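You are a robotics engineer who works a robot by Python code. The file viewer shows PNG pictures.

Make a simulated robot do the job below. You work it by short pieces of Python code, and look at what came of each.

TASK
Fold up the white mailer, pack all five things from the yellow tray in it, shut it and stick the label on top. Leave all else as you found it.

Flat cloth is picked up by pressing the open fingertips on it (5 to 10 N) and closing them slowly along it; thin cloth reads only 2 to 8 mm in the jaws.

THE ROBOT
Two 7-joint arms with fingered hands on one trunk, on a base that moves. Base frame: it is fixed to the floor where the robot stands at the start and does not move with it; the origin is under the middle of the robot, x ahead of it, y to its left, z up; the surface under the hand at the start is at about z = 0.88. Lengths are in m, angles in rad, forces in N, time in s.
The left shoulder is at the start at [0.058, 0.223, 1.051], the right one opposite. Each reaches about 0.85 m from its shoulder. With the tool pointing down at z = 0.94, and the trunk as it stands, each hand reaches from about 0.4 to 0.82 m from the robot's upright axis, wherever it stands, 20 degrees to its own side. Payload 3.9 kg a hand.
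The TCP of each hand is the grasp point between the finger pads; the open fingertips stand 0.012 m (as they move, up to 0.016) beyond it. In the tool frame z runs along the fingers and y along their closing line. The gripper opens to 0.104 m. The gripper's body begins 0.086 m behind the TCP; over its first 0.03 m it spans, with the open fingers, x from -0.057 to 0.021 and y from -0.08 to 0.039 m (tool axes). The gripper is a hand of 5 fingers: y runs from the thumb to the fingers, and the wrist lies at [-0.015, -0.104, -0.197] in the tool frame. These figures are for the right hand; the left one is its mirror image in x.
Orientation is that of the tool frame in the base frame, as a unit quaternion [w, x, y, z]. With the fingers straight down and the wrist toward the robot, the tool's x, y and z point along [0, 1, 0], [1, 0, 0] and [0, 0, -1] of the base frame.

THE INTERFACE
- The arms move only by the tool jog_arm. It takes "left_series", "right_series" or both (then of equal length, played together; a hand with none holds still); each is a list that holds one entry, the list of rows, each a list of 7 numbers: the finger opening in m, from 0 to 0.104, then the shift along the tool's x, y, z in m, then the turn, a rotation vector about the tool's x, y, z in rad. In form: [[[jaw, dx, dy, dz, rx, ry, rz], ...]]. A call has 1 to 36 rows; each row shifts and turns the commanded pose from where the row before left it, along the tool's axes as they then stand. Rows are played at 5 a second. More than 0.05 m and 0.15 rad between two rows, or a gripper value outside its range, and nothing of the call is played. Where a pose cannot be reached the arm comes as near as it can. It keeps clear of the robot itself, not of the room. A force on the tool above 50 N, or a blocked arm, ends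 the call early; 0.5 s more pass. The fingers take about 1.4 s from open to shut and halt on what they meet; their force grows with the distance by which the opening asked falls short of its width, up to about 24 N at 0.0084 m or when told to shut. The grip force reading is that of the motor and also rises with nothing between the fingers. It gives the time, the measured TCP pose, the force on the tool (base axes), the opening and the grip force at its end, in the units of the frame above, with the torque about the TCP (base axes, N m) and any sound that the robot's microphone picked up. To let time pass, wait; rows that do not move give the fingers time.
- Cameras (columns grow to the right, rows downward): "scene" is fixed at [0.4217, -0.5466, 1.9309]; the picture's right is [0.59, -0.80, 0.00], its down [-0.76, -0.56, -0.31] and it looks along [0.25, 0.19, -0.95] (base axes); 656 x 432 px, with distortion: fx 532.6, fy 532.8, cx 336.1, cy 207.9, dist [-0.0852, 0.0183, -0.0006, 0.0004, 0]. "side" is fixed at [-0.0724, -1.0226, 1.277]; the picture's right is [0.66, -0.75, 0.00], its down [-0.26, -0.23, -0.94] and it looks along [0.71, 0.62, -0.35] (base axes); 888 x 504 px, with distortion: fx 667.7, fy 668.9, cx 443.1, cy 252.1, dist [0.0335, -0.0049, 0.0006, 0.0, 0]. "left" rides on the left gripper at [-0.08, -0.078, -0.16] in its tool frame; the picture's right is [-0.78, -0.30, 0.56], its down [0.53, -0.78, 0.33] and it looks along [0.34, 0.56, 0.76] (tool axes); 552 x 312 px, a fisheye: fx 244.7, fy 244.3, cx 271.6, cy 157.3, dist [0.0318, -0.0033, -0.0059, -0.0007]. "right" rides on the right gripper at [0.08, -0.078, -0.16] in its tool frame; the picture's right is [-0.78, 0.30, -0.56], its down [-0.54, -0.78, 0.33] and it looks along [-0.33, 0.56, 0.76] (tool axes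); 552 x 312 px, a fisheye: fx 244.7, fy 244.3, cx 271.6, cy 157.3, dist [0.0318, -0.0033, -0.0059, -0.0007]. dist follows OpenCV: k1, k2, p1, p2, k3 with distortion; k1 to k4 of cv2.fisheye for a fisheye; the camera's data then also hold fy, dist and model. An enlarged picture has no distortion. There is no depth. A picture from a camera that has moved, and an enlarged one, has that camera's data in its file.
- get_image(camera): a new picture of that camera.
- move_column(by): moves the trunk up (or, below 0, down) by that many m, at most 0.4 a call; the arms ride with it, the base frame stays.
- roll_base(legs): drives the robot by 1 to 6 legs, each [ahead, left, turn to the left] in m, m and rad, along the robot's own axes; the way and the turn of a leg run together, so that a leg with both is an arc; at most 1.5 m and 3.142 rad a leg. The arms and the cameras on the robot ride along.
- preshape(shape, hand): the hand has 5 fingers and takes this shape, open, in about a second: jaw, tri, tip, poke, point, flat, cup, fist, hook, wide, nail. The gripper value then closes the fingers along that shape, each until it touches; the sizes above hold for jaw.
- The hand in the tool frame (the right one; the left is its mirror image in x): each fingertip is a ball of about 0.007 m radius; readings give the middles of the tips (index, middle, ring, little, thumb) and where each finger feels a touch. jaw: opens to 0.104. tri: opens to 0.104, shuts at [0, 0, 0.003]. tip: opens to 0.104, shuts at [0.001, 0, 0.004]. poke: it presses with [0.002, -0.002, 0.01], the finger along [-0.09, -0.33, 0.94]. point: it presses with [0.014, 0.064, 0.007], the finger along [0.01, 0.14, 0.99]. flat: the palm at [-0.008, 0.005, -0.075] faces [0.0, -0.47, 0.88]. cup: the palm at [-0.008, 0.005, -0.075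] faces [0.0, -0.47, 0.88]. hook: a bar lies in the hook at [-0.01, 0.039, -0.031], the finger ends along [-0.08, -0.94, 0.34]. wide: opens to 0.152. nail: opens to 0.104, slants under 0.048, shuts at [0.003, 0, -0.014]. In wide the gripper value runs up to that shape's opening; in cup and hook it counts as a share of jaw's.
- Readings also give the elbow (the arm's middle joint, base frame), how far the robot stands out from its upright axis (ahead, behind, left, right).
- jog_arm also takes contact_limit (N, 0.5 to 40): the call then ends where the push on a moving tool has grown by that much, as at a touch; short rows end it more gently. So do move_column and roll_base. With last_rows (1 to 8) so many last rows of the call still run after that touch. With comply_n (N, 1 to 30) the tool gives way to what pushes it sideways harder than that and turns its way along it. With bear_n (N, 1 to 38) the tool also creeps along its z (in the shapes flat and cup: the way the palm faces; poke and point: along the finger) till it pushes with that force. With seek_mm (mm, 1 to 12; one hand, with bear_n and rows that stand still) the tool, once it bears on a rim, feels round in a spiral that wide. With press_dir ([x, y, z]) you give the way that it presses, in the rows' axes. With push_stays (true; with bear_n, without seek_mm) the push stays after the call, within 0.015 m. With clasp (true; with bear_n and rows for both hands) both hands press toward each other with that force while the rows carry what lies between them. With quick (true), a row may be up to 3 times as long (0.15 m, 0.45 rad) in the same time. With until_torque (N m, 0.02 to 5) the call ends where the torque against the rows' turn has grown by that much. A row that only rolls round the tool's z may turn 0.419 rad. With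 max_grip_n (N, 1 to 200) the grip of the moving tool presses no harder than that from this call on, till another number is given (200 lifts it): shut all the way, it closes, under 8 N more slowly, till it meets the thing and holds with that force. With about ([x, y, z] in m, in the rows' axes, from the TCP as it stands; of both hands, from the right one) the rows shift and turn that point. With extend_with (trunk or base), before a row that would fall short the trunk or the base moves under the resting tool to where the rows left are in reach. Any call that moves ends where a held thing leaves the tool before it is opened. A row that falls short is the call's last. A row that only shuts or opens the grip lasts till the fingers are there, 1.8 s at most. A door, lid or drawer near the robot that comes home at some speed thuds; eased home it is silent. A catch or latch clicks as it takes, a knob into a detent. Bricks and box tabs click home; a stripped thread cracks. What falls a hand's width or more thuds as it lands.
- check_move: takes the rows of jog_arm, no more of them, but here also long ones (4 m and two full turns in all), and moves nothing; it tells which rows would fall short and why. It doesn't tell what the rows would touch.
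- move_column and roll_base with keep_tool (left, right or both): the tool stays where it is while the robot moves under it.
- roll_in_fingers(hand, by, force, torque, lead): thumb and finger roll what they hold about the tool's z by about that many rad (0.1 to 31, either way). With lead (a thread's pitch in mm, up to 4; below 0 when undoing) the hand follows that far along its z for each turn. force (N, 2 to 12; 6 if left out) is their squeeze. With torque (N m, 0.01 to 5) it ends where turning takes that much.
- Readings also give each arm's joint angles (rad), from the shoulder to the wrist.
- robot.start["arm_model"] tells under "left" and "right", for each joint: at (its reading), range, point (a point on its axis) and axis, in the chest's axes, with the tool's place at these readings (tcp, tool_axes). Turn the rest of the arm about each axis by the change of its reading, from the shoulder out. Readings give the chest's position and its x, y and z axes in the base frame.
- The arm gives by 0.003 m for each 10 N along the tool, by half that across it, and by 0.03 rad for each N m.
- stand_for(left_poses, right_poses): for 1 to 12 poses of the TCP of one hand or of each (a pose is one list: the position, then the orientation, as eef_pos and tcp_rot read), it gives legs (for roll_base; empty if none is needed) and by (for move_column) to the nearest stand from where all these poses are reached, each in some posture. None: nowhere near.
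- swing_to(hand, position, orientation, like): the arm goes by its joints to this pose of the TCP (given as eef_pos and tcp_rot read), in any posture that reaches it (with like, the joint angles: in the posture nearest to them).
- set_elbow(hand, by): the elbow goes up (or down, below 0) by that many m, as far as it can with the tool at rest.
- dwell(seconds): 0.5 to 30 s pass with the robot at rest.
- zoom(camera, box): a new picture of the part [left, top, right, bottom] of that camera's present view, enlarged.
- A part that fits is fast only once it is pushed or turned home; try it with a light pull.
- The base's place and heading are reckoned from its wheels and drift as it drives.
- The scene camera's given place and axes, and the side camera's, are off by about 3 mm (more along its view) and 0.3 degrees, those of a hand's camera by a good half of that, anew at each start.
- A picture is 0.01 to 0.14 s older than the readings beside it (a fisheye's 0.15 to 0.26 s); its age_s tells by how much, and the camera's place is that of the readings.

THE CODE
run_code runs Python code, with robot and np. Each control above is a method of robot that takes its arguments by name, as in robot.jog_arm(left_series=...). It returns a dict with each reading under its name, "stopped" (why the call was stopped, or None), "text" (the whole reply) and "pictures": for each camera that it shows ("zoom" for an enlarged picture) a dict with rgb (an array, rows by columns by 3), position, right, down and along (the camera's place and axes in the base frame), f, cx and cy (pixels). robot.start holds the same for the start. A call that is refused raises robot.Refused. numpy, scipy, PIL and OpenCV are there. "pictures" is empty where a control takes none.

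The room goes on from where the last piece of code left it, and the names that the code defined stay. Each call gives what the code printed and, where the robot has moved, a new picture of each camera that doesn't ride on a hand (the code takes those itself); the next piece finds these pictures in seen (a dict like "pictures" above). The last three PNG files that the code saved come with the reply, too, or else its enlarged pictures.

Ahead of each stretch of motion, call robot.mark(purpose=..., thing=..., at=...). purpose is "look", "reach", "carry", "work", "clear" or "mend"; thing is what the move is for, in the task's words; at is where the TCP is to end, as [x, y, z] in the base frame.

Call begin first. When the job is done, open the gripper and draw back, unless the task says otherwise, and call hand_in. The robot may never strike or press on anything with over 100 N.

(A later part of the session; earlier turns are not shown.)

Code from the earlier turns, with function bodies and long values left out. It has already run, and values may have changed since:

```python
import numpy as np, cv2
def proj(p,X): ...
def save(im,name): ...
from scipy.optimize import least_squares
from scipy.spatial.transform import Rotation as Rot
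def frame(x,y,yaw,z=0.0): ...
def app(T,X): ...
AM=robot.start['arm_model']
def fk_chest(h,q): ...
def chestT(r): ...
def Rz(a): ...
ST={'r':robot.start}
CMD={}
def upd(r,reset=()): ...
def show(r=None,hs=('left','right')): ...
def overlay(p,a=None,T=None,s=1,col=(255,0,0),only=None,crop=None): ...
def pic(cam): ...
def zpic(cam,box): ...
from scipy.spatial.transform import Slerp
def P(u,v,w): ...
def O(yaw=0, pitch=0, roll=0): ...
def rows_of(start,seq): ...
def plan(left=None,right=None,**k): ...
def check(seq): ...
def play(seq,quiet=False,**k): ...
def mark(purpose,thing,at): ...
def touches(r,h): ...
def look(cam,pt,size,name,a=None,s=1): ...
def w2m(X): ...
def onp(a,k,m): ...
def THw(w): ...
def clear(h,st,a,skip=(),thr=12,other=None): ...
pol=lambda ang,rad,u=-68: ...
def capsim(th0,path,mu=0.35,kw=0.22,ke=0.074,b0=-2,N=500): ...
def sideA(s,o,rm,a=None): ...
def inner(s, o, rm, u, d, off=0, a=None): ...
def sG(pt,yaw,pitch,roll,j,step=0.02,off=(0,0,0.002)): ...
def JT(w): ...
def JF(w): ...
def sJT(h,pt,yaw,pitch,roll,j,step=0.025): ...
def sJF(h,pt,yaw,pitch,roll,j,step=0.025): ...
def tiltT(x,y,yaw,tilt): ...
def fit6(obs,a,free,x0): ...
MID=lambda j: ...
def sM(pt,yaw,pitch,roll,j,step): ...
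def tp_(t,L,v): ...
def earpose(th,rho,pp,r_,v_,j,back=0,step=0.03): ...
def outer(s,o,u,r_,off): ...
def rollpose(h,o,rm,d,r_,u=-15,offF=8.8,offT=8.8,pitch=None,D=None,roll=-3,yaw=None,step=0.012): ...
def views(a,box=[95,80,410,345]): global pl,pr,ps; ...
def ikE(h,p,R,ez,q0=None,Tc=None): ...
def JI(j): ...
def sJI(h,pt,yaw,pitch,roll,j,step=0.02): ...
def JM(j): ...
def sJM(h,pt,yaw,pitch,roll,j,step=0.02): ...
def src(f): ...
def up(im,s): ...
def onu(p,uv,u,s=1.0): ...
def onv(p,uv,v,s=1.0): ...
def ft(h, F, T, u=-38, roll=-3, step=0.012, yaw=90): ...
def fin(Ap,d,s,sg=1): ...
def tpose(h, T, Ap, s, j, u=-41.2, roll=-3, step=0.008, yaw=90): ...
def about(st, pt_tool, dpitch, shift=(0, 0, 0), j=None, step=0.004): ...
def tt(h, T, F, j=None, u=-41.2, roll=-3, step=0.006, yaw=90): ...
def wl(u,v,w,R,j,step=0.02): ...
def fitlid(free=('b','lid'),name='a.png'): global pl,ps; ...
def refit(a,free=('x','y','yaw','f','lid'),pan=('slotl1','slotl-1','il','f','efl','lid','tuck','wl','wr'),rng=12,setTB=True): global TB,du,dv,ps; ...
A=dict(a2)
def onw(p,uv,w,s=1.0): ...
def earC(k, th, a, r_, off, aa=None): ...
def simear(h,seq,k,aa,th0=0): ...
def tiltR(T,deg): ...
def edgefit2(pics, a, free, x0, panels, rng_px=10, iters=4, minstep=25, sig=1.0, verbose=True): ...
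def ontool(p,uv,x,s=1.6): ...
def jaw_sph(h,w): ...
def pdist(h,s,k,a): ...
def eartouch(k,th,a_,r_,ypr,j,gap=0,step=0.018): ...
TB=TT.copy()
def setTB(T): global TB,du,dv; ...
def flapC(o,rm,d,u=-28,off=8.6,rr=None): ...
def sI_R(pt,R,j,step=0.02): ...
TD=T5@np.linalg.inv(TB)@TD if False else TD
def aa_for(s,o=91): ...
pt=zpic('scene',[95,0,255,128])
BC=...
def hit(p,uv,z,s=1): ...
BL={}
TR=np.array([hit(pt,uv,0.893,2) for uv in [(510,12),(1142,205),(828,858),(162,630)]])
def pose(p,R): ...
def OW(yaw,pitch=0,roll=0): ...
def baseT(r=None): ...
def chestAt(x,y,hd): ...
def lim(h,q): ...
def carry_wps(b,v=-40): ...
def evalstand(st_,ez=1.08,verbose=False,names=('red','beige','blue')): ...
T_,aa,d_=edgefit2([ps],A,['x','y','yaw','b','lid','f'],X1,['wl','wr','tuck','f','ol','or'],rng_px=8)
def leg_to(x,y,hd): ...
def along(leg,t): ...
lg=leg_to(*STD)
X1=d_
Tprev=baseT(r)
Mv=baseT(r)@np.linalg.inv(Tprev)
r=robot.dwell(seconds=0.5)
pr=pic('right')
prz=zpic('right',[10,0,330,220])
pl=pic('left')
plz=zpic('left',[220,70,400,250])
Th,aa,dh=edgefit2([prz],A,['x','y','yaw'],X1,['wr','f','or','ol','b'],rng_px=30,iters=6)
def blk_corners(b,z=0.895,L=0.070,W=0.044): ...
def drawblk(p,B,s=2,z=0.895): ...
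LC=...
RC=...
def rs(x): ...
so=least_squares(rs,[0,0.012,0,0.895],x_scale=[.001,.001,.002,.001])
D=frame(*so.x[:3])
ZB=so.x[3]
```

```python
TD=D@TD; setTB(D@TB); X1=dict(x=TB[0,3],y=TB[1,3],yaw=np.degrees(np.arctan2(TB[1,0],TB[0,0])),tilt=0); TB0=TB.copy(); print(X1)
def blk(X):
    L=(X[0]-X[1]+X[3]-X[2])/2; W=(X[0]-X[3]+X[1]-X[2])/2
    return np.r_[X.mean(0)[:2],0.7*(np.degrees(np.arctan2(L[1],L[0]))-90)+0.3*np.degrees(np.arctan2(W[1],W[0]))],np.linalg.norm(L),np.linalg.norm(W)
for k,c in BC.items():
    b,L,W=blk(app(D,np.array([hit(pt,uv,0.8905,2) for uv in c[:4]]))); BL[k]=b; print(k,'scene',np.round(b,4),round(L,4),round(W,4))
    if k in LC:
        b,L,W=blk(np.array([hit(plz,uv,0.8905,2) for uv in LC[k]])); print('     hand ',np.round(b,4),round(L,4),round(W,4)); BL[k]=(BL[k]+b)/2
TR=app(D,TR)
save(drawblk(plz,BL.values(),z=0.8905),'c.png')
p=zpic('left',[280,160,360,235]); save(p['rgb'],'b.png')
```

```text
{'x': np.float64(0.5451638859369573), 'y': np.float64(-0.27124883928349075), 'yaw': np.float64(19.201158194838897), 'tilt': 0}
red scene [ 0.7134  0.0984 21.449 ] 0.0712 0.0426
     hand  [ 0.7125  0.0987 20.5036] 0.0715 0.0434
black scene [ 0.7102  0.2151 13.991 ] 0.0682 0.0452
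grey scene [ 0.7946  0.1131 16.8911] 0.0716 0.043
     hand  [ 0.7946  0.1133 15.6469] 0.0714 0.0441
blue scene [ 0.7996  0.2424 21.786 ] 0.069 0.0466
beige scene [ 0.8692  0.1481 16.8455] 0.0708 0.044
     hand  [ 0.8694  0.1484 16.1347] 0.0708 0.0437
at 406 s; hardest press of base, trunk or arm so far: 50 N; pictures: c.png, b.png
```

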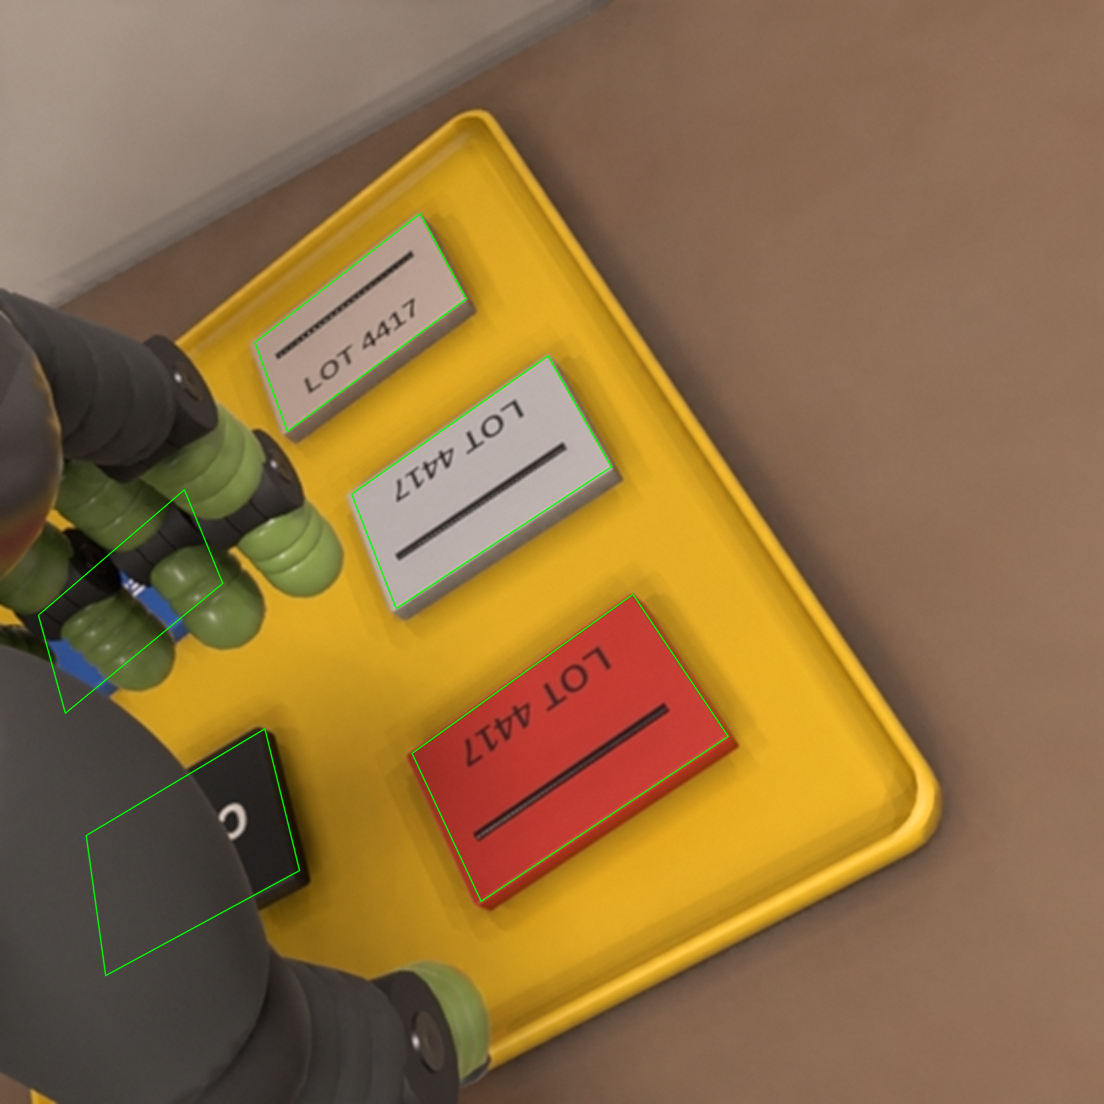

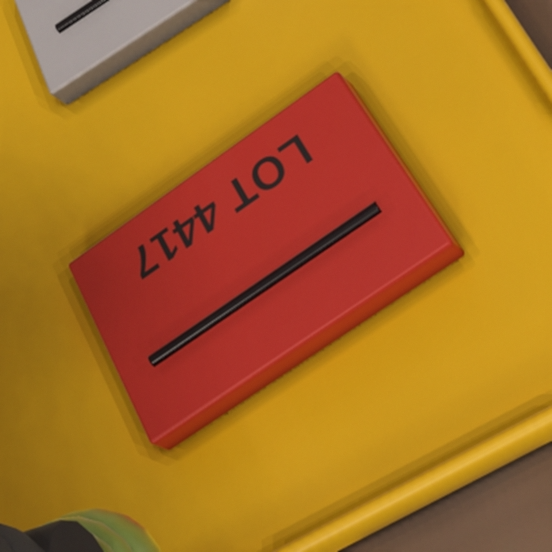

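```python
def go_pick(k,via=(),j=0.060,ztouch=None,off=(0,0)):
    b=BL[k]; R=OW(b[2],0,0); c=np.r_[b[:2],0]+Rz(b[2])@[off[0],off[1],0]
    z0=0.8945 if ztouch is None else ztouch
    W=list(via)+[[c+[-0.004,0,z0+0.045],R,j,0.035],[c+[0,0,z0+0.014],R,j,0.018],[c+[0,0,z0+0.005],R,j,0.007]]
    seq=plan(left=W,astep=0.14); ck=robot.check_move(left_series=[rows_of(CMD['left'],seq['left'][:36])])
    if 'every row' not in ck['text']: print(ck['text']); return None
    mark('reach',k+' thing in the yellow tray',c+[0,0,z0])
    r=play(seq,quiet=True); 
    if r['stopped']: show(r,('left',)); return None
    r=play(plan(left=[[c+[0,0,z0-0.004],R,j,0.002]]),contact_limit=2.0,quiet=True); show(r,('left',)); print('z',r['left_eef_pos'],r['left_elbow'],touches(r,'left'))
    return r
r=go_pick('black')
pl=zpic('left',[200,110,370,290]); save(pl['rgb'],'c.png')
```

```text
t 410.8 stopped stopped in row 5 (left hand): the force on the tool changed by as much as was asked; the commanded pose now lies on the row's line, as far along as the tool got
  | left joints allow a turn about the tool's z of: [2.094, -2.094]
  | hardest press of base, trunk or arm so far: 50 N
  | stops so far: 1
  | stopped in row 5 (left hand): the force on the tool changed by as much as was asked; the commanded pose now lies on the row's line, as far along as the tool got
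left uvz [316.9 405.3 896. ] F [-0.2 -0.3  1.4] w 0.0597 gf 0.2 jaw q [ 1.64  1.07 -1.32  1.65  1.01 -1.36  0.97] cmd-meas [0. 0. 0.] 0.0
    idx [353.3 395.8 891.7] mid [354.1 413.2 892. ] thumb [279.7 409.2 893. ] {'left_touch': [None, [0.0068, 0.036, 0.0125], None, None, [-0.0038, -0.0433, 0.0121]]}
z [0.7111, 0.2157, 0.896] [0.3674, 0.3854, 1.0437] {'mid': [353.3, 408.6, 1.5], 'th': [273.4, 405.5, 1.9]}
at 411 s; hardest press of base, trunk or arm so far: 50 N; pictures: scene, side, c.png
```

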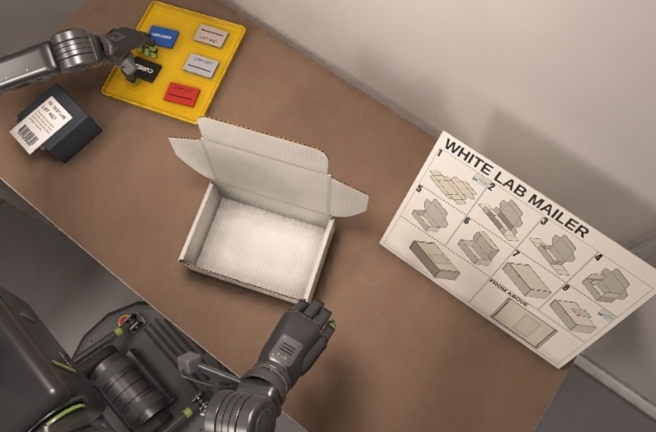

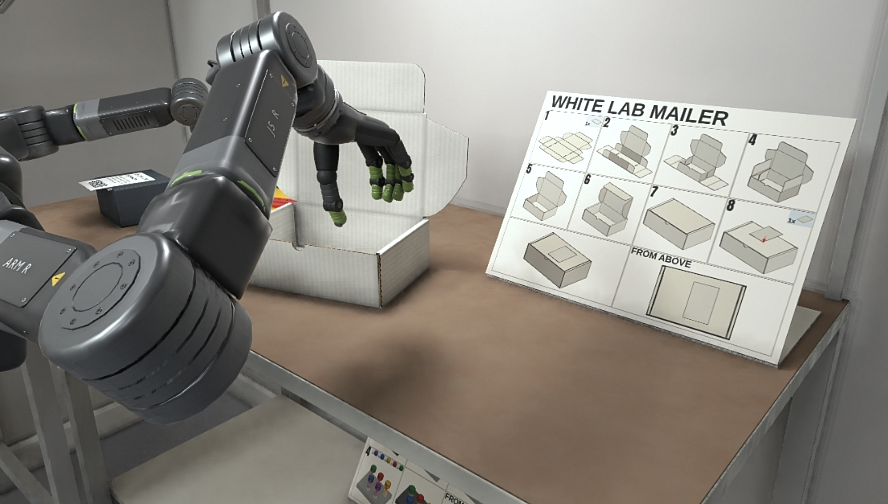

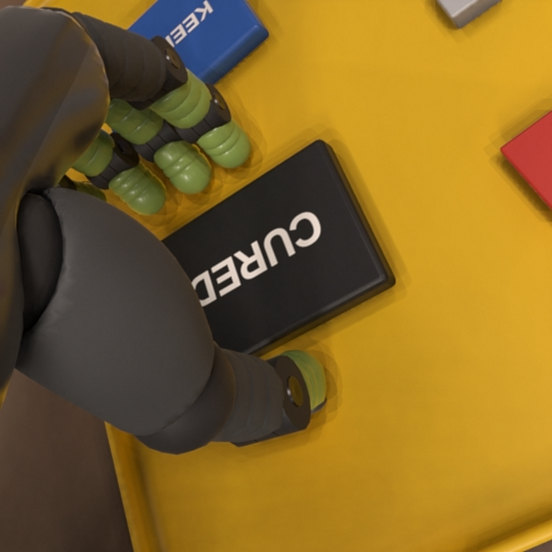

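```python
def grip():
    CMD['left'][0]=CMD['left'][0]+0; r=play({'left':[[CMD['left'][0]+[0,0,0.0003],CMD['left'][1],0.03]]+[[CMD['left'][0]+[0,0,0.0003],CMD['left'][1],0.03]]*2},max_grip_n=12,quiet=True)
    print('grip',r['left_gripper_width'],r['left_gripper_force'],touches(r,'left')); return r
UP=-14
def carry_seq(v,wtop):
    c,R,j=CMD['left'][:3]; m=w2m(c); y0=np.degrees(np.arctan2((TB[:3,:3].T@R)[1,1],(TB[:3,:3].T@R)[0,1]))
    W=[[c+[0,0,0.008],R,j,0.008],[c+[-0.006,-0.003,0.035],R,j,0.02],wl(m[0]*0.45+125*0.55,m[1]*0.45+295*0.55,95,O(y0-22,3),j,0.04),wl(100,285,120,O(-48,6),j,0.04),wl(5,205,125,O(-76,6),j,0.04),wl(UP,v*0.5+50,120,O(-88,2),j,0.04),wl(UP,v,80,O(-90),j,0.035),wl(UP,v,wtop+13+16,O(-90),j,0.025),wl(UP,v,wtop+13+5,O(-90),j,0.008)]
    return plan(left=W,astep=0.14)
def audit(h,seq,thr=12,j=None,other=None,a=None):
    out={}
    for i,s in enumerate(seq[h]):
        for p_,k,d in clear(h,[s[0],s[1],s[2] if j is None else j],a or A,thr=thr,other=other):
            if d<out.get((p_,k),(99,0))[0]: out[(p_,k)]=(d,i)
    return out
mark('reach','black thing in the yellow tray',CMD['left'][0])
r=grip()
seq=carry_seq(-38,0); print(audit('left',seq,thr=25,j=0.045,other=CMD['right'])); c=check(seq)
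```

```text
grip 0.0408 11.7 {'idx': [339.3, 398.1, 12.1], 'mid': [340.0, 415.0, 11.5], 'ring': [341.7, 432.0, 13.5], 'th': [292.0, 406.9, 12.0]}
{('thumb', 'base'): (8, 22), ('fing', 'base'): (7, 22)}
23 rows; every row is in reach
left fingertips at the last pose, as now bent (base frame): [[0.548, -0.34, 0.894], [0.564, -0.335, 0.894], [0.58, -0.329, 0.898], [0.593, -0.32, 0.91], [0.534, -0.284, 0.895]]
at 412 s; hardest press of base, trunk or arm so far: 50 N; pictures: scene, side
```

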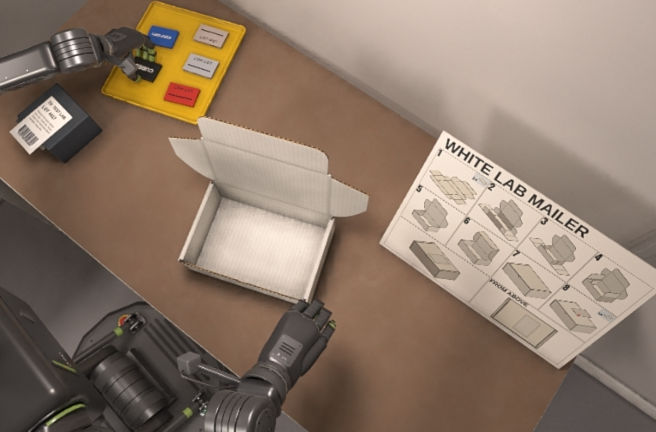

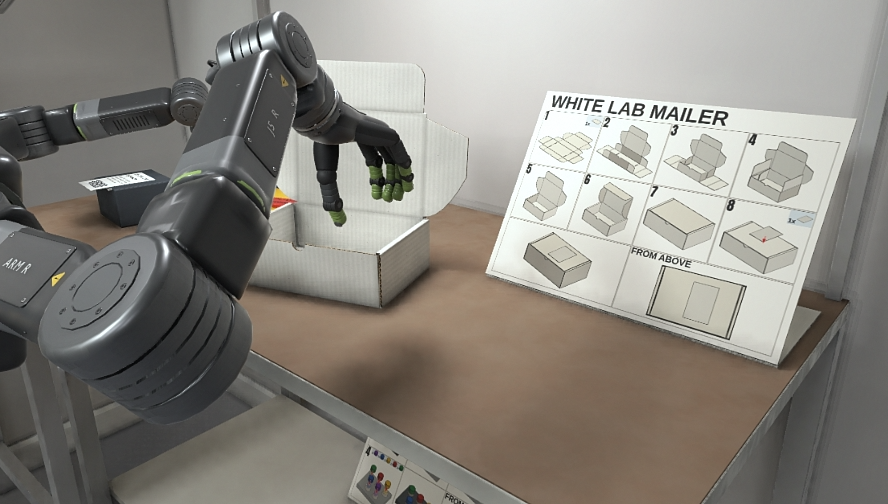

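```python
def jac(h,q,Tc):
    Pp,Q,pts,axs=fk_chest(h,q); J=np.vstack([np.cross(axs,Pp-pts).T,axs.T]); R=Tc[:3,:3]
    return np.vstack([R@J[:3],R@J[3:]]),app(Tc,Pp),R@Q,app(Tc,pts)
def track(h,q0,poses,Tc=None,kn=0.0,qr=None,sub=3):
    Tc=chestT(ST['r']) if Tc is None else Tc; q=np.array(q0,float); rg=np.array(AM[h]['range']); out=[]
    for s in poses:
        for it in range(12):
            J,p,R,pts=jac(h,q,Tc); e=np.r_[s[0]-p,Rot.from_matrix(s[1]@R.T).as_rotvec()]
            Ji=J.T@np.linalg.inv(J@J.T+1e-5*np.eye(6)); dq=Ji@e
            if it==0 and kn: dq=dq+(np.eye(7)-Ji@J)@(kn*(qr-q))
            n=np.abs(dq).max(); q=np.clip(q+dq*min(1,0.08/max(n,1e-9)),rg[:,0],rg[:,1])
        J,p,R,pts=jac(h,q,Tc); out.append((q.copy(),pts[3],np.linalg.norm(s[0]-p),pts))
    return out
def lin(h,qa,qb,Tc,n=12):
    _,pa,Ra,_=jac(h,np.array(qa),Tc); _,pb,Rb,_=jac(h,np.array(qb),Tc); sl=Slerp([0,1],Rot.from_matrix([Ra,Rb]))
    return [[pa+(pb-pa)*t,sl(t).as_matrix()] for t in np.linspace(0,1,n+1)[1:]]
Tc=chestT(ST['r'])
for qa,qb in [([1.91,0.79,-1.3,1.79,1.04,-1.76,1.26],[1.64,1.07,-1.32,1.65,1.01,-1.36,0.97]),([1.25,0.53,-0.73,1.52,1.78,-1.63,-0.62],[1.69,0.73,-1.02,1.79,0.88,-1.9,1.16]),([1.05,0.6,-0.47,1.77,1.84,-1.33,-0.72],[1.27,0.57,-0.71,1.76,1.63,-1.53,-0.57]),([0.87,0.75,-0.27,1.76,2.04,-1.18,-0.48],[1.05,0.6,-0.47,1.77,1.84,-1.33,-0.72])]:
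    o=track('left',qa,lin('left',qa,qb,Tc,20)); print(np.round(o[-1][0],2),qb,np.round(o[-1][1],3),np.round(jac('left',np.array(qb),Tc)[3][3],3))
o=track('left',ST['r']['left_joint angles'],seq['left'])
for x in o[::2]: print(np.round(x[0],2),np.round(x[1],3),round(x[2],4))
```

```text
[ 1.67  1.07 -1.36  1.65  1.02 -1.35  0.98] [1.64, 1.07, -1.32, 1.65, 1.01, -1.36, 0.97] [0.366 0.389 1.046] [0.366 0.389 1.042]
[ 1.6   0.68 -0.89  1.79  0.8  -1.96  1.1 ] [1.69, 0.73, -1.02, 1.79, 0.88, -1.9, 1.16] [0.443 0.294 1.032] [0.437 0.306 1.053]
[ 1.27  0.57 -0.71  1.76  1.63 -1.53 -0.57] [1.27, 0.57, -0.71, 1.76, 1.63, -1.53, -0.57] [0.435 0.265 0.94 ] [0.435 0.265 0.941]
[ 1.06  0.61 -0.48  1.77  1.85 -1.32 -0.72] [1.05, 0.6, -0.47, 1.77, 1.84, -1.33, -0.72] [0.402 0.284 0.896] [0.402 0.282 0.894]
[ 1.65  1.06 -1.31  1.64  1.02 -1.38  0.96] [0.369 0.387 1.044] 0.0
[ 1.71  1.07 -1.28  1.68  1.07 -1.43  0.9 ] [0.366 0.389 1.055] 0.0
[ 1.75  1.09 -1.24  1.9   1.16 -1.45  0.86] [0.361 0.393 1.063] 0.0
[ 1.79  1.07 -1.2   2.07  1.26 -1.45  0.84] [0.365 0.39  1.07 ] 0.0
[ 1.81  1.02 -1.16  2.2   1.33 -1.43  0.83] [0.378 0.378 1.076] 0.0
[ 1.82  0.91 -1.14  2.25  1.43 -1.37  0.75] [0.402 0.353 1.081] 0.0
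[ 1.82  0.73 -1.15  2.17  1.47 -1.31  0.63] [0.436 0.305 1.083] 0.0
[ 1.83  0.48 -1.21  1.95  1.44 -1.3   0.56] [0.468 0.228 1.091] 0.0
[ 1.84  0.24 -1.26  1.65  1.45 -1.27  0.39] [0.48  0.152 1.095] 0.0
[ 1.81  0.04 -1.31  1.36  1.43 -1.22  0.26] [0.476 0.085 1.085] 0.0
[ 1.73  0.04 -1.37  1.38  1.37 -1.15  0.26] [0.478 0.085 1.058] 0.0
[ 1.7   0.05 -1.39  1.39  1.34 -1.12  0.27] [0.478 0.087 1.047] 0.0
at 412 s; hardest press of base, trunk or arm so far: 50 N; pictures: none, as the robot has not moved
```

```python
def put(k,seq,v,wtop):
    mark('carry',k+' thing into the white mailer',P(UP,v,wtop+13))
    r=play(seq,quiet=True)
    print('over',r['stopped'],r['left_gripper_width'],r['left_gripper_force'],np.round(r['left_contact_force'],1),r['left_elbow'],[l for l in r['text'].split('\n') if 'heard' in l])
    if r['stopped'] or r['left_gripper_width']<0.036: show(r); return None
    r=play(plan(left=[wl(UP,v,wtop+13-6,O(-90),CMD['left'][2],0.002)]),contact_limit=2.0,quiet=True); show(r,('left',)); return r
r=put('black',seq,-38,0)
p=look('right',P(0,-20,10),75,'b.png')
```

```text
over None 0.0405 11.8 [ 0.1  0.1 -0.4] [0.4734, 0.0932, 1.0462] []
t 418.7 stopped stopped in row 3 (left hand): the force on the tool changed by as much as was asked; the commanded pose now lies on the row's line, as far along as the tool got
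  | left joints allow a turn about the tool's z of: [1.222, -1.745]
  | hardest press of base, trunk or arm so far: 50 N
  | stops so far: 1
  | stopped in row 3 (left hand): the force on the tool changed by as much as was asked; the commanded pose now lies on the row's line, as far along as the tool got
left uvz [-14.3 -37.9 899. ] F [ 0.1 -0.3  2.6] w 0.0402 gf 12.3 jaw q [ 1.69  0.06 -1.38  1.41  1.33 -1.12  0.27] cmd-meas [0. 0. 0.] 0.0
    idx [-20.6 -65.  895.2] mid [ -3.6 -64.3 894.1] thumb [-15.4  -7.1 896. ] {'left_touch': [[-0.0062, 0.0229, 0.0048], [0.01, 0.0229, 0.0046], [0.0271, 0.0219, 0.0058], None, [-0.0014, -0.0251, 0.0024]]}
at 419 s; hardest press of base, trunk or arm so far: 50 N; pictures: scene, side, b.png
```

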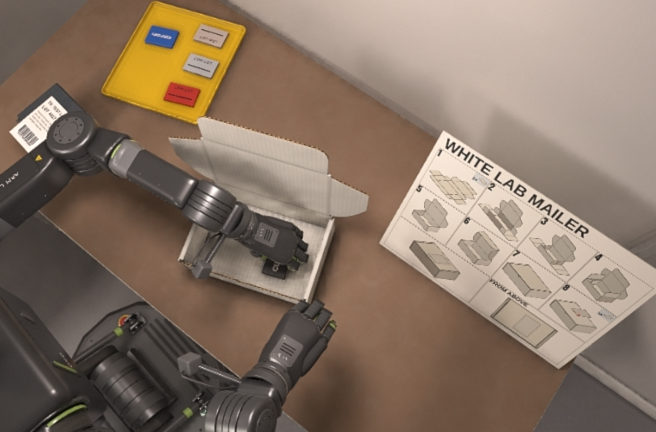

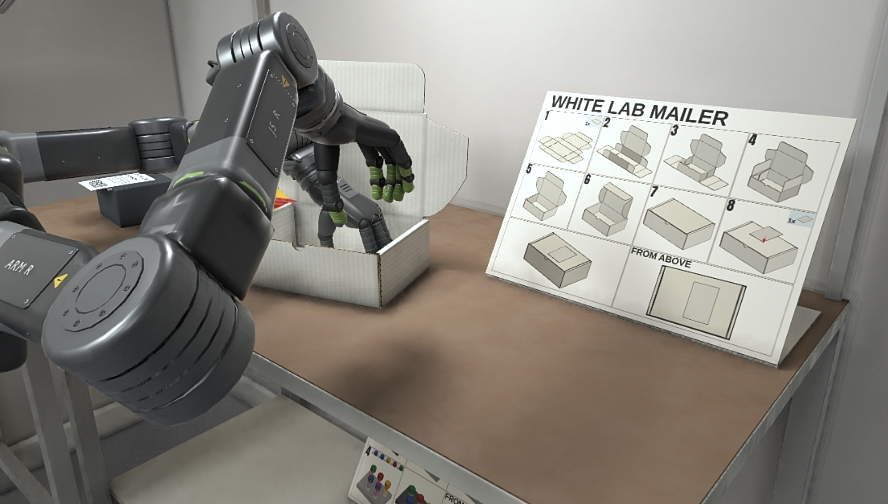

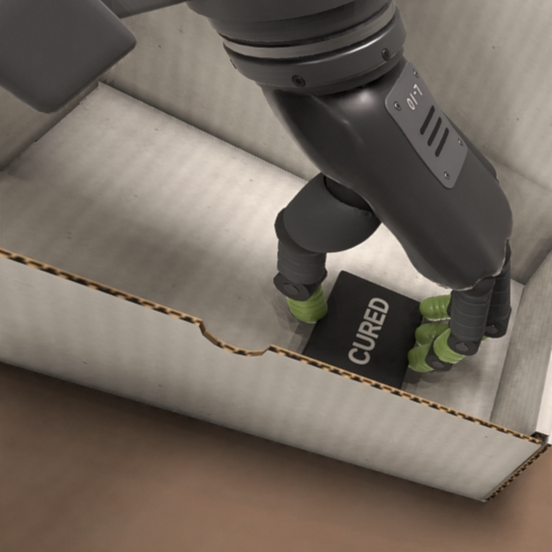

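```python
def back_via(k,j=0.060):
    c,R=CMD['left'][:2]; v=w2m(c)[1]; b=BL[k]; m=w2m(np.r_[b[:2],0.9]); y0=b[2]-X1['yaw']
    return [[c+[0,0,0.012],R,j,0.012],wl(UP,v,80,O(-90),j,0.035),wl(UP,v*0.5+50,120,O(-88,2),j,0.04),wl(5,205,125,O(-76,6),j,0.04),wl(100,285,120,O(-48,6),j,0.04),wl(m[0]*0.5+125*0.5,m[1]*0.5+295*0.5,100,O(y0-20,3),j,0.04)]
def letgo(k,j=0.060):
    mark('clear',k+' thing in the white mailer',CMD['left'][0]+[0,0,0.001])
    r=play({'left':[[CMD['left'][0]+[0,0,0.0005*i],CMD['left'][1],j] for i in (0,1)]},quiet=True); print('open',r['left_gripper_width']); return r
def elb(seq):
    o=track('left',ST['r']['left_joint angles'],seq['left']); return np.round(min(x[1][2] for x in o),3),np.round(max(x[2] for x in o),4),np.round(o[-1][0],2)
r=letgo('black')
via=back_via('blue'); b=BL['blue']; sq=plan(left=via+[[np.r_[b[:2],0.94],OW(b[2]),0.06],[np.r_[b[:2],0.896],OW(b[2]),0.06]],astep=0.14); print(audit('left',sq,thr=20,other=CMD['right']),elb(sq))
if elb(sq)[0]>1.03:
    r=go_pick('blue',via=via,ztouch=0.896,j=0.062)
    pl=zpic('left',[200,110,370,290]); save(pl['rgb'],'c.png')
```

```text
open 0.0596
{('thumb', 'base'): (19, 0), ('fing', 'base'): (19, 0)} (np.float64(1.044), np.float64(0.0), array([ 1.67,  0.83, -1.32,  1.15,  0.97, -1.3 ,  0.85]))
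t 428.2 stopped stopped in row 5 (left hand): the force on the tool changed by as much as was asked; the commanded pose now lies on the row's line, as far along as the tool got
  | left joints allow a turn about the tool's z of: [1.222, -1.047]
  | hardest press of base, trunk or arm so far: 50 N
  | stops so far: 1
  | stopped in row 5 (left hand): the force on the tool changed by as much as was asked; the commanded pose now lies on the row's line, as far along as the tool got
left uvz [408.2 400.6 894.5] F [ 0.2 -0.7  0.7] w 0.0621 gf 0.0 jaw q [ 1.66  0.83 -1.3   1.16  0.95 -1.31  0.86] cmd-meas [0. 0. 0.] 0.0
    idx [447.  396.8 890.7] mid [445.8 413.6 890.5] thumb [369.9 398.7 890.9] {'left_touch': [[-0.0096, 0.0411, 0.0115], [0.0065, 0.038, 0.0114], None, None, None]}
z [0.7989, 0.2413, 0.8945] [0.4209, 0.3303, 1.0434] {'idx': [449.8, 393.1, 1.2], 'mid': [445.9, 409.0, 1.3]}
at 428 s; hardest press of base, trunk or arm so far: 50 N; pictures: scene, side, c.png
```

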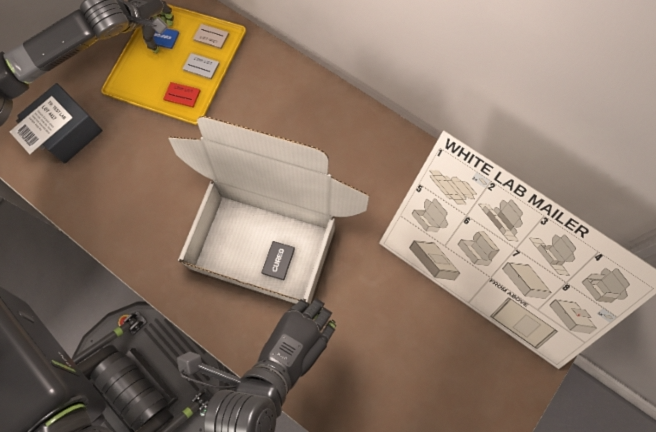

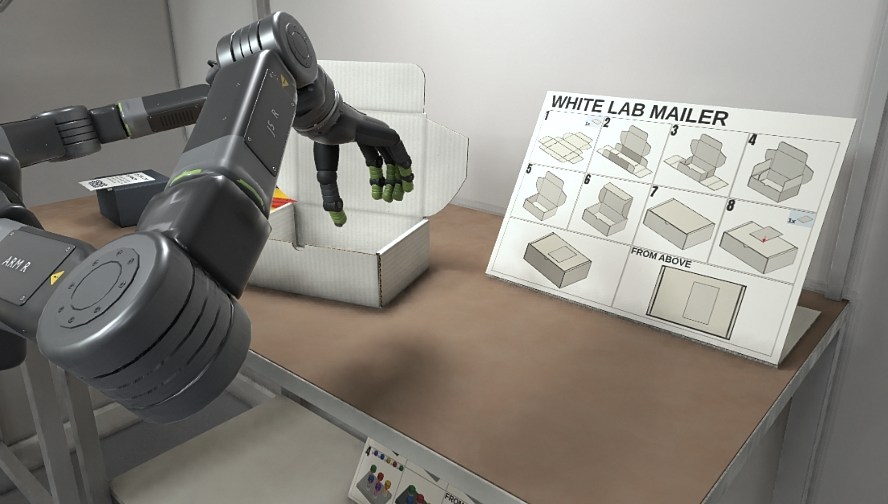

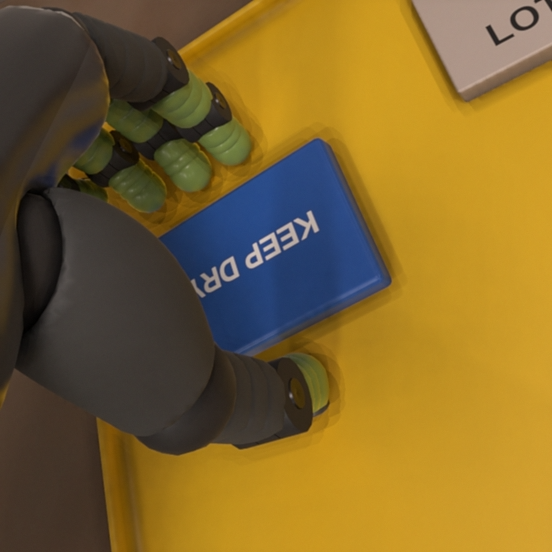

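```python
def cycle(k,v,wtop,nxt=None,**kw):
    r=grip()
    if not (0.036<r['left_gripper_width']<0.05): return False
    seq=carry_seq(v,wtop+2); a_=audit('left',seq,thr=15,j=0.045,other=CMD['right']); e_=elb(seq); print(a_,e_)
    if e_[0]<1.03 or e_[1]>0.001 or any(kk[1]!='base' for kk in a_): return False
    r=put(k,seq,v,wtop+2)
    if r is None or not r['stopped']: return False
    letgo(k)
    if nxt:
        via=back_via(nxt); b=BL[nxt]; sq=plan(left=via+[[np.r_[b[:2],0.94],OW(b[2]),0.06],[np.r_[b[:2],0.896],OW(b[2]),0.06]],astep=0.14); a_=audit('left',sq,thr=15,other=CMD['right']); e_=elb(sq); print(a_,e_)
        if e_[0]<1.03 or any(kk[1]!='base' for kk in a_): return False
        go_pick(nxt,via=via,ztouch=0.8955,**kw)
        pl=zpic('left',[200,110,370,290]); save(pl['rgb'],'c.png')
    return True
print(cycle('blue',40,0,'red',j=0.059))
ps=zpic('scene',[170,170,350,315]); save(ps['rgb'],'a.png')
```

```text
grip 0.0417 12.2 {'idx': [431.4, 393.2, 10.0], 'mid': [430.4, 412.2, 11.1], 'ring': [428.7, 429.4, 11.8], 'th': [383.0, 397.2, 12.6]}
{('thumb', 'base'): (10, 22), ('fing', 'base'): (9, 22)} (np.float64(1.035), np.float64(0.0), array([ 1.66,  0.27, -1.34,  1.72,  1.31, -1.18,  0.36]))
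over None 0.0408 12.0 [ 0.7 -0.2  0.9] [0.4815, 0.1616, 1.0334] []
t 436.6 stopped stopped in row 5 (left hand): the force on the tool changed by as much as was asked; the commanded pose now lies on the row's line, as far along as the tool got
  | left joints allow a turn about the tool's z of: [1.92, -2.443]
  | hardest press of base, trunk or arm so far: 50 N
  | stops so far: 1
  | stopped in row 5 (left hand): the force on the tool changed by as much as was asked; the commanded pose now lies on the row's line, as far along as the tool got
left uvz [-14.4  39.9 899.8] F [-0.  -0.4  1.3] w 0.0408 gf 11.7 jaw q [ 1.64  0.28 -1.33  1.73  1.3  -1.19  0.36] cmd-meas [0. 0. 0.] 0.0
    idx [-20.1  12.5 895.9] mid [ -4.4  13.6 896. ] thumb [-15.8  70.3 896.5] {'left_touch': [[-0.0063, 0.0232, 0.0038], [0.0101, 0.0232, 0.0048], [0.028, 0.0216, 0.0074], None, [-0.0007, -0.0255, 0.0028]]}
open 0.059
{} (np.float64(1.037), np.float64(0.0), array([ 1.65,  0.77, -1.33,  1.63,  0.89, -1.59,  1.29]))
t 444.0 stopped stopped in row 5 (left hand): the force on the tool changed by as much as was asked; the commanded pose now lies on the row's line, as far along as the tool got
  | left joints allow a turn about the tool's z of: [2.443, -1.745]
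  | hardest press of base, trunk or arm so far: 50 N
  | stops so far: 1
  | stopped in row 5 (left hand): the force on the tool changed by as much as was asked; the commanded pose now lies on the row's line, as far along as the tool got
left uvz [281.  292.5 897. ] F [0.3 0.3 0.5] w 0.0596 gf 0.0 jaw q [ 1.64  0.77 -1.31  1.62  0.89 -1.59  1.28] cmd-meas [0. 0. 0.] 0.0
    idx [318.4 287.9 892.8] mid [318.4 304.5 893. ] thumb [242.5 291.9 894.7] {'left_touch': [None, [0.0073, 0.0356, 0.012], None, None, None]}
z [0.7143, 0.0974, 0.897] [0.4295, 0.3124, 1.0349] {'mid': [316.4, 300.8, 3.0]}
True
at 444 s; hardest press of base, trunk or arm so far: 50 N; pictures: scene, side, c.png, a.png
```

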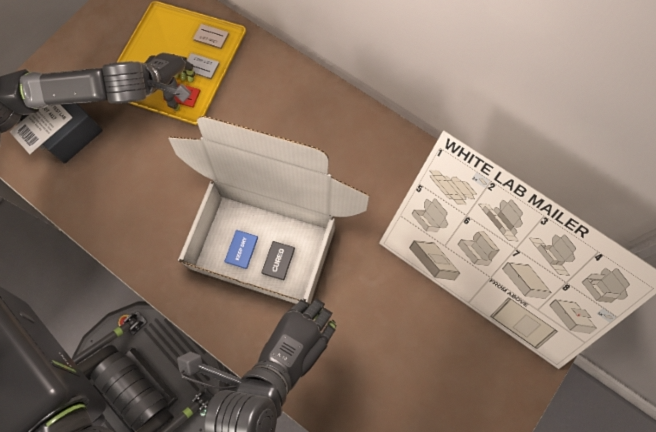

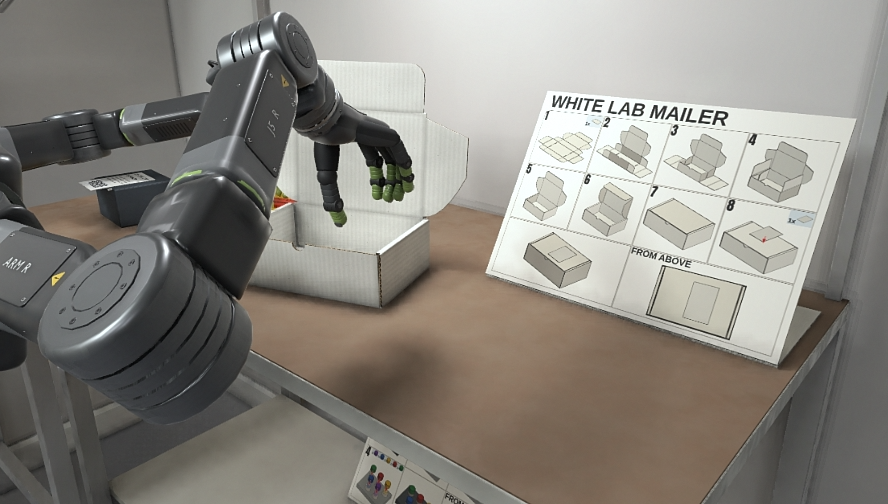

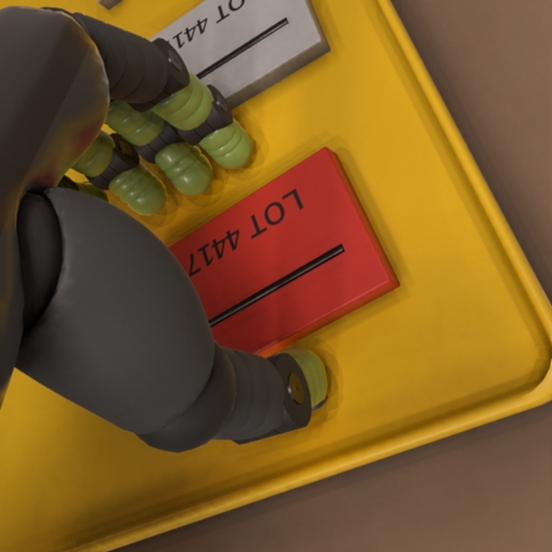

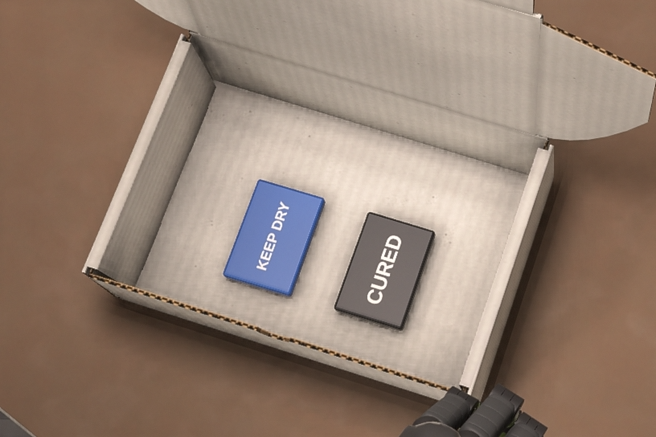

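```python
mark('reach','red thing in the yellow tray',CMD['left'][0])
r=robot.set_elbow(hand='left',by=0.035); upd(r); print(r['left_elbow'],r['left_eef_pos'],r['left_contact_force'])
print(cycle('red',-38,12,'grey',j=0.059))
ps=zpic('scene',[170,170,350,315]); save(ps['rgb'],'a.png')
```

```text
[0.4287, 0.3174, 1.0694] [0.714, 0.0978, 0.8969] [0.1, 0.9, 0.2]
grip 0.0396 11.9 {'idx': [304.3, 288.7, 10.1], 'mid': [302.9, 305.3, 10.7], 'ring': [302.1, 322.5, 10.6], 'th': [257.8, 293.8, 9.0]}
{} (np.float64(1.077), np.float64(0.0), array([ 1.8 ,  0.06, -1.49,  1.4 ,  1.45, -1.05,  0.29]))
over stopped in row 4 (left hand): the held thing left the tool; the commanded pose is now the measured one 0.0287 0.0 [-0.1 -1.   0.6] [0.4266, 0.3167, 1.086] []
t 447.8 stopped stopped in row 4 (left hand): the held thing left the tool; the commanded pose is now the measured one
  | left joints allow a turn about the tool's z of: [2.443, -1.745]
  | hardest press of base, trunk or arm so far: 50 N
  | stops so far: 1
  | stopped in row 4 (left hand): the held thing left the tool; the commanded pose is now the measured one
left uvz [277.6 292.9 919.8] F [-0.4 -0.9  0.6] w 0.0287 gf 0.0 jaw q [ 1.84  0.78 -1.54  1.63  1.03 -1.52  1.33] cmd-meas [0. 0. 0.] 0.0
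    idx [298.8 286.7 915.8] mid [299.5 304.4 915.4] thumb [255.4 292.4 917.4] {}
right uvz [-145.2 -133.3 1048. ] F [ 0.3 -0.2 -0.9] w 0.0591 gf 0.2 jaw q [ 2.04  1.44 -1.27  2.17  1.56 -1.33  0.54] cmd-meas [0.7 1.6 0.8] 0.1
    idx [-107.6 -136.2 1050.9] mid [-111.4 -152.1 1050.4] thumb [-181.3 -125.2 1039.9] {}
False
at 448 s; hardest press of base, trunk or arm so far: 50 N; pictures: scene, side, a.png
```

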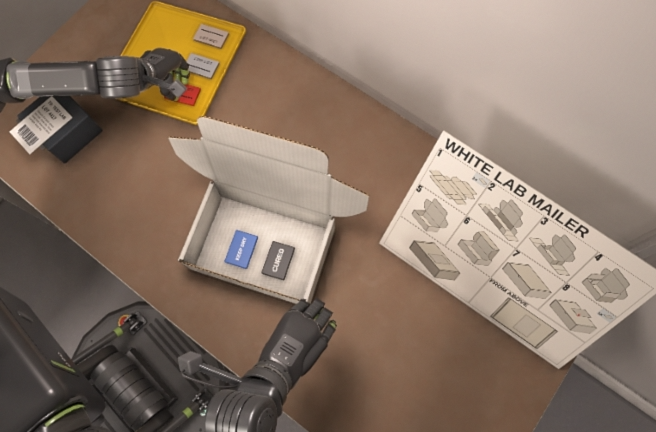

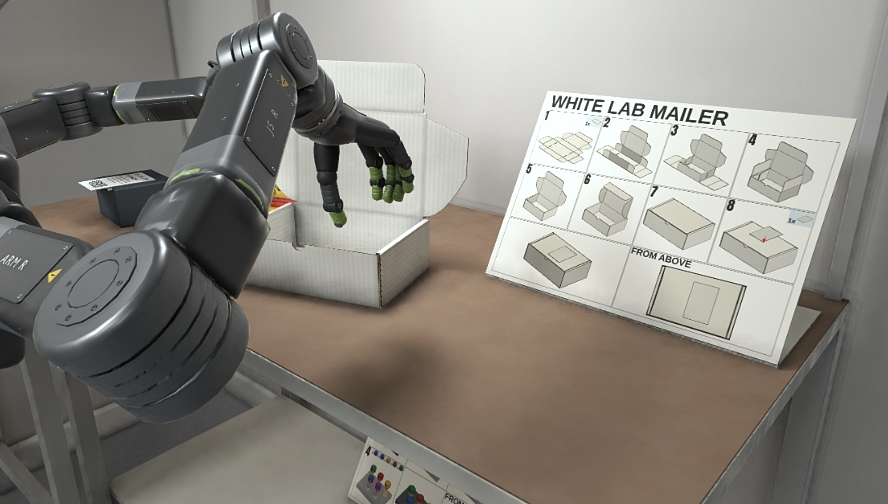

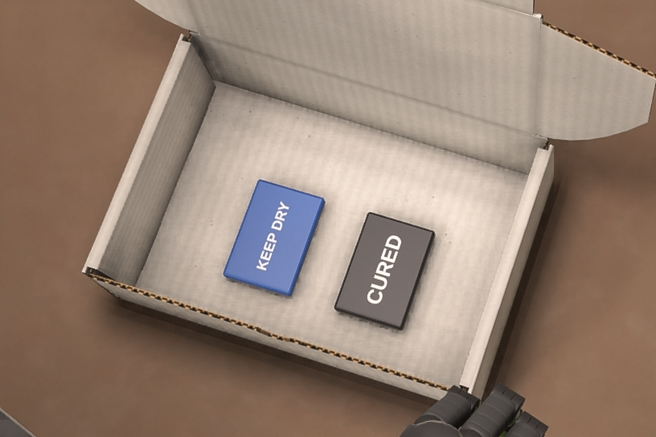

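```python
pl=zpic('left',[220,110,390,290]); save(drawblk(pl,[BL['red'],BL['grey']],z=0.8915),'c.png')
pr=zpic('right',[60,0,160,40]) if False else None
psd=zpic('side',[255,170,315,220]); save(psd['rgb'],'b.png')
```

```text
at 448 s; hardest press of base, trunk or arm so far: 50 N; pictures: c.png, b.png
```

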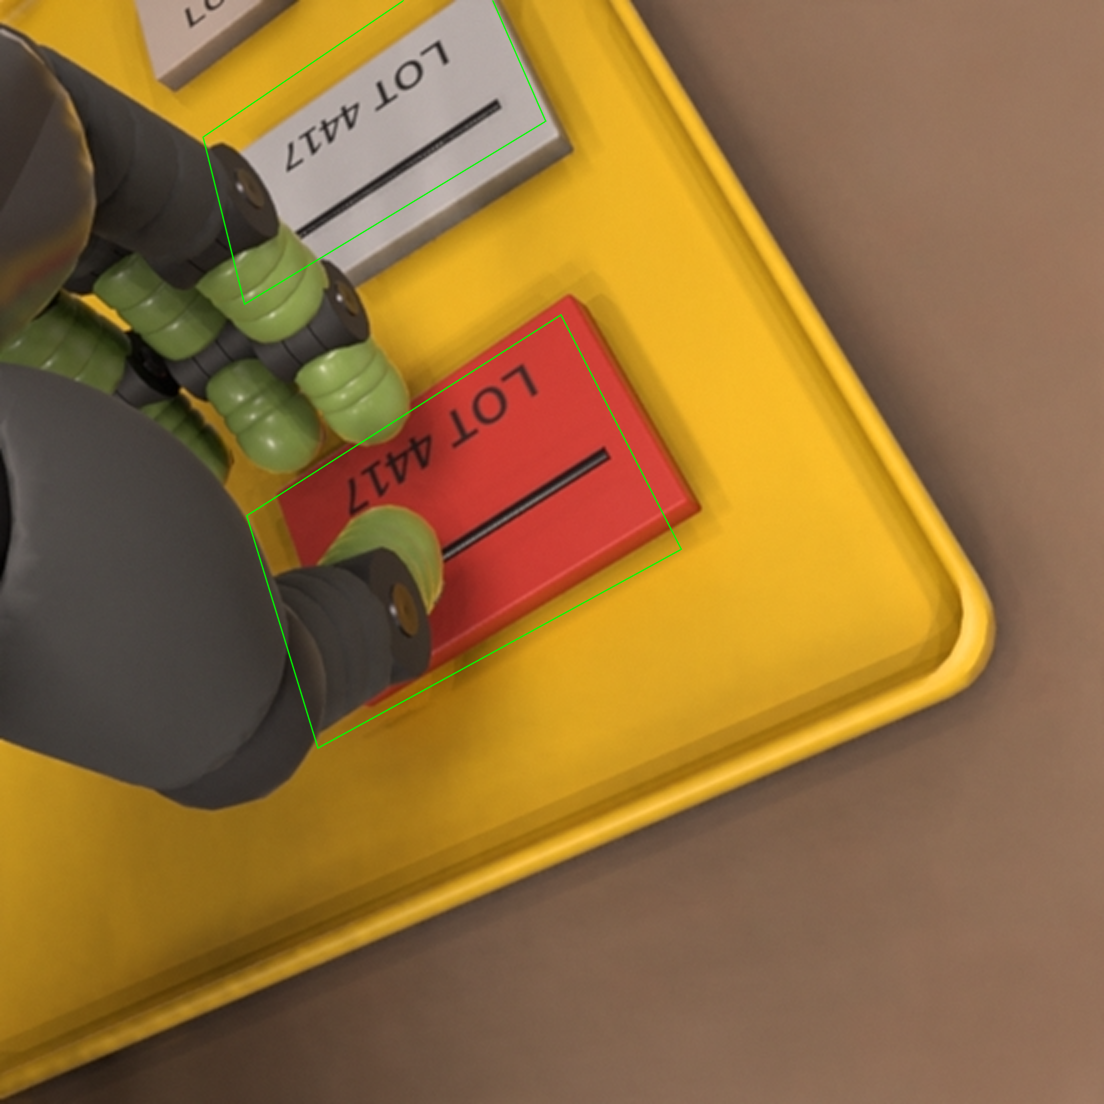

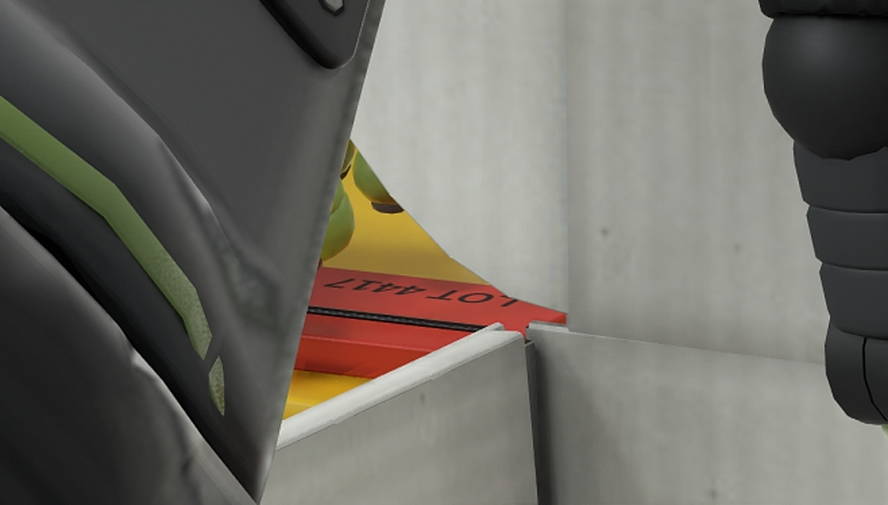

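```python
pt2=zpic('scene',[150,10,255,128]); save(drawblk(pt2,[BL[k] for k in ('red','grey','beige')],s=2,z=0.8905),'a.png')
for uv in [(568,296),(688,499),(277,495)]: print(np.round(hit(pl,uv,0.8905,2),4))
print(np.round(hit(pl,(563,136),0.8905,2),4),np.round(blk_corners(BL['grey'])[2],4),np.round(blk_corners(BL['red']),4))
```

```text
[0.7494 0.0725 0.8905]
[0.7124 0.0563 0.8905]
[0.724  0.1328 0.8905]
[0.7798 0.0707 0.8905] [0.7833 0.0734 0.895 ] [[0.7209 0.1391 0.895 ]
 [0.746  0.0737 0.895 ]
 [0.7049 0.058  0.895 ]
 [0.6799 0.1233 0.895 ]]
at 448 s; hardest press of base, trunk or arm so far: 50 N; pictures: a.png
```

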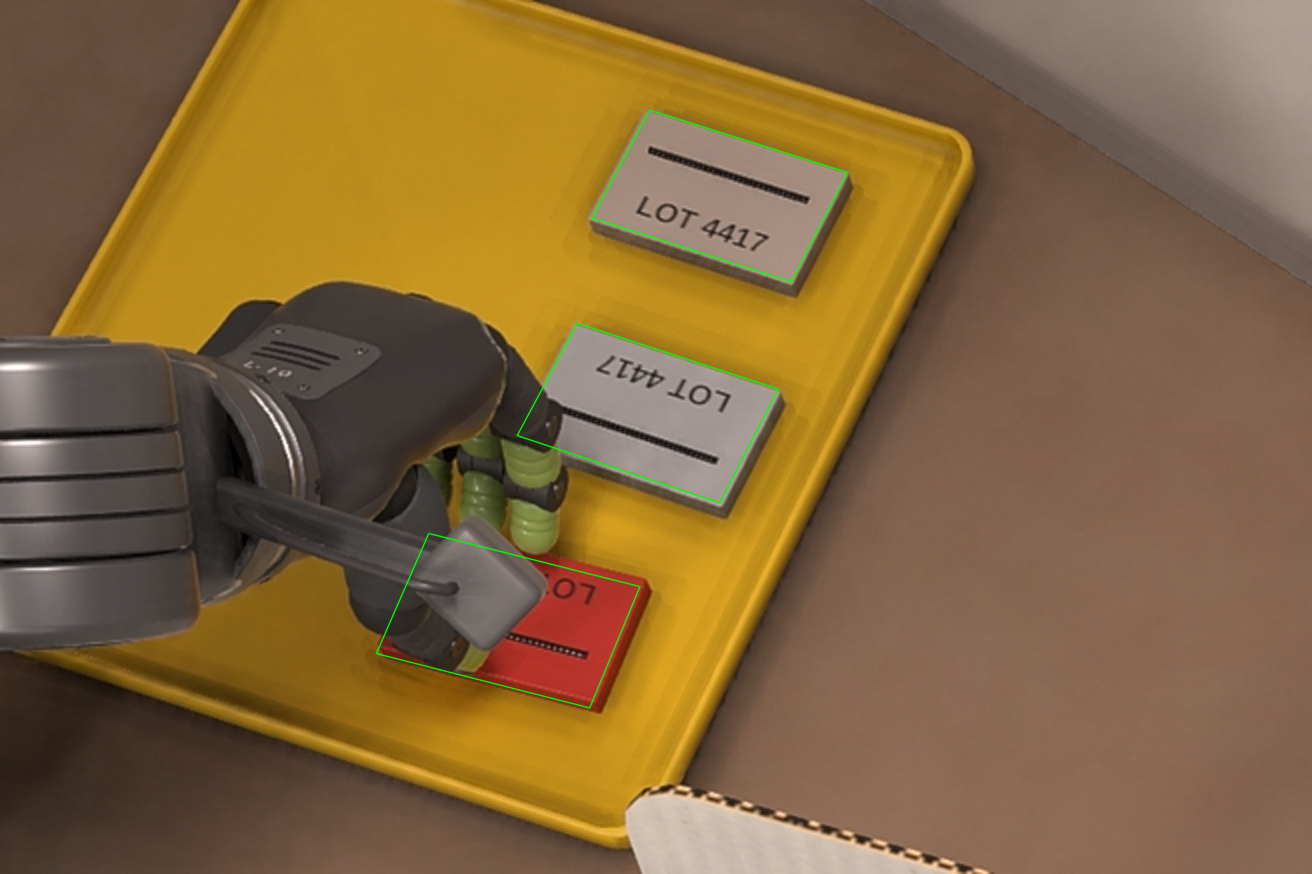

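```python
r=robot.dwell(seconds=0.5); upd(r,['left']); print(r['left_eef_pos'])
pl=zpic('left',[220,110,390,290]); save(drawblk(pl,[BL['red'],BL['grey']],z=0.8905),'c.png')
print([np.round(hit(pt2,uv,0.8905,2),4) for uv in [(646,577),(598,702)]])
```

```text
[0.7121, 0.0973, 0.9213]
[array([0.7496, 0.0742, 0.8905]), array([0.7079, 0.0571, 0.8905])]
at 448 s; hardest press of base, trunk or arm so far: 50 N; pictures: scene, side, c.png
```

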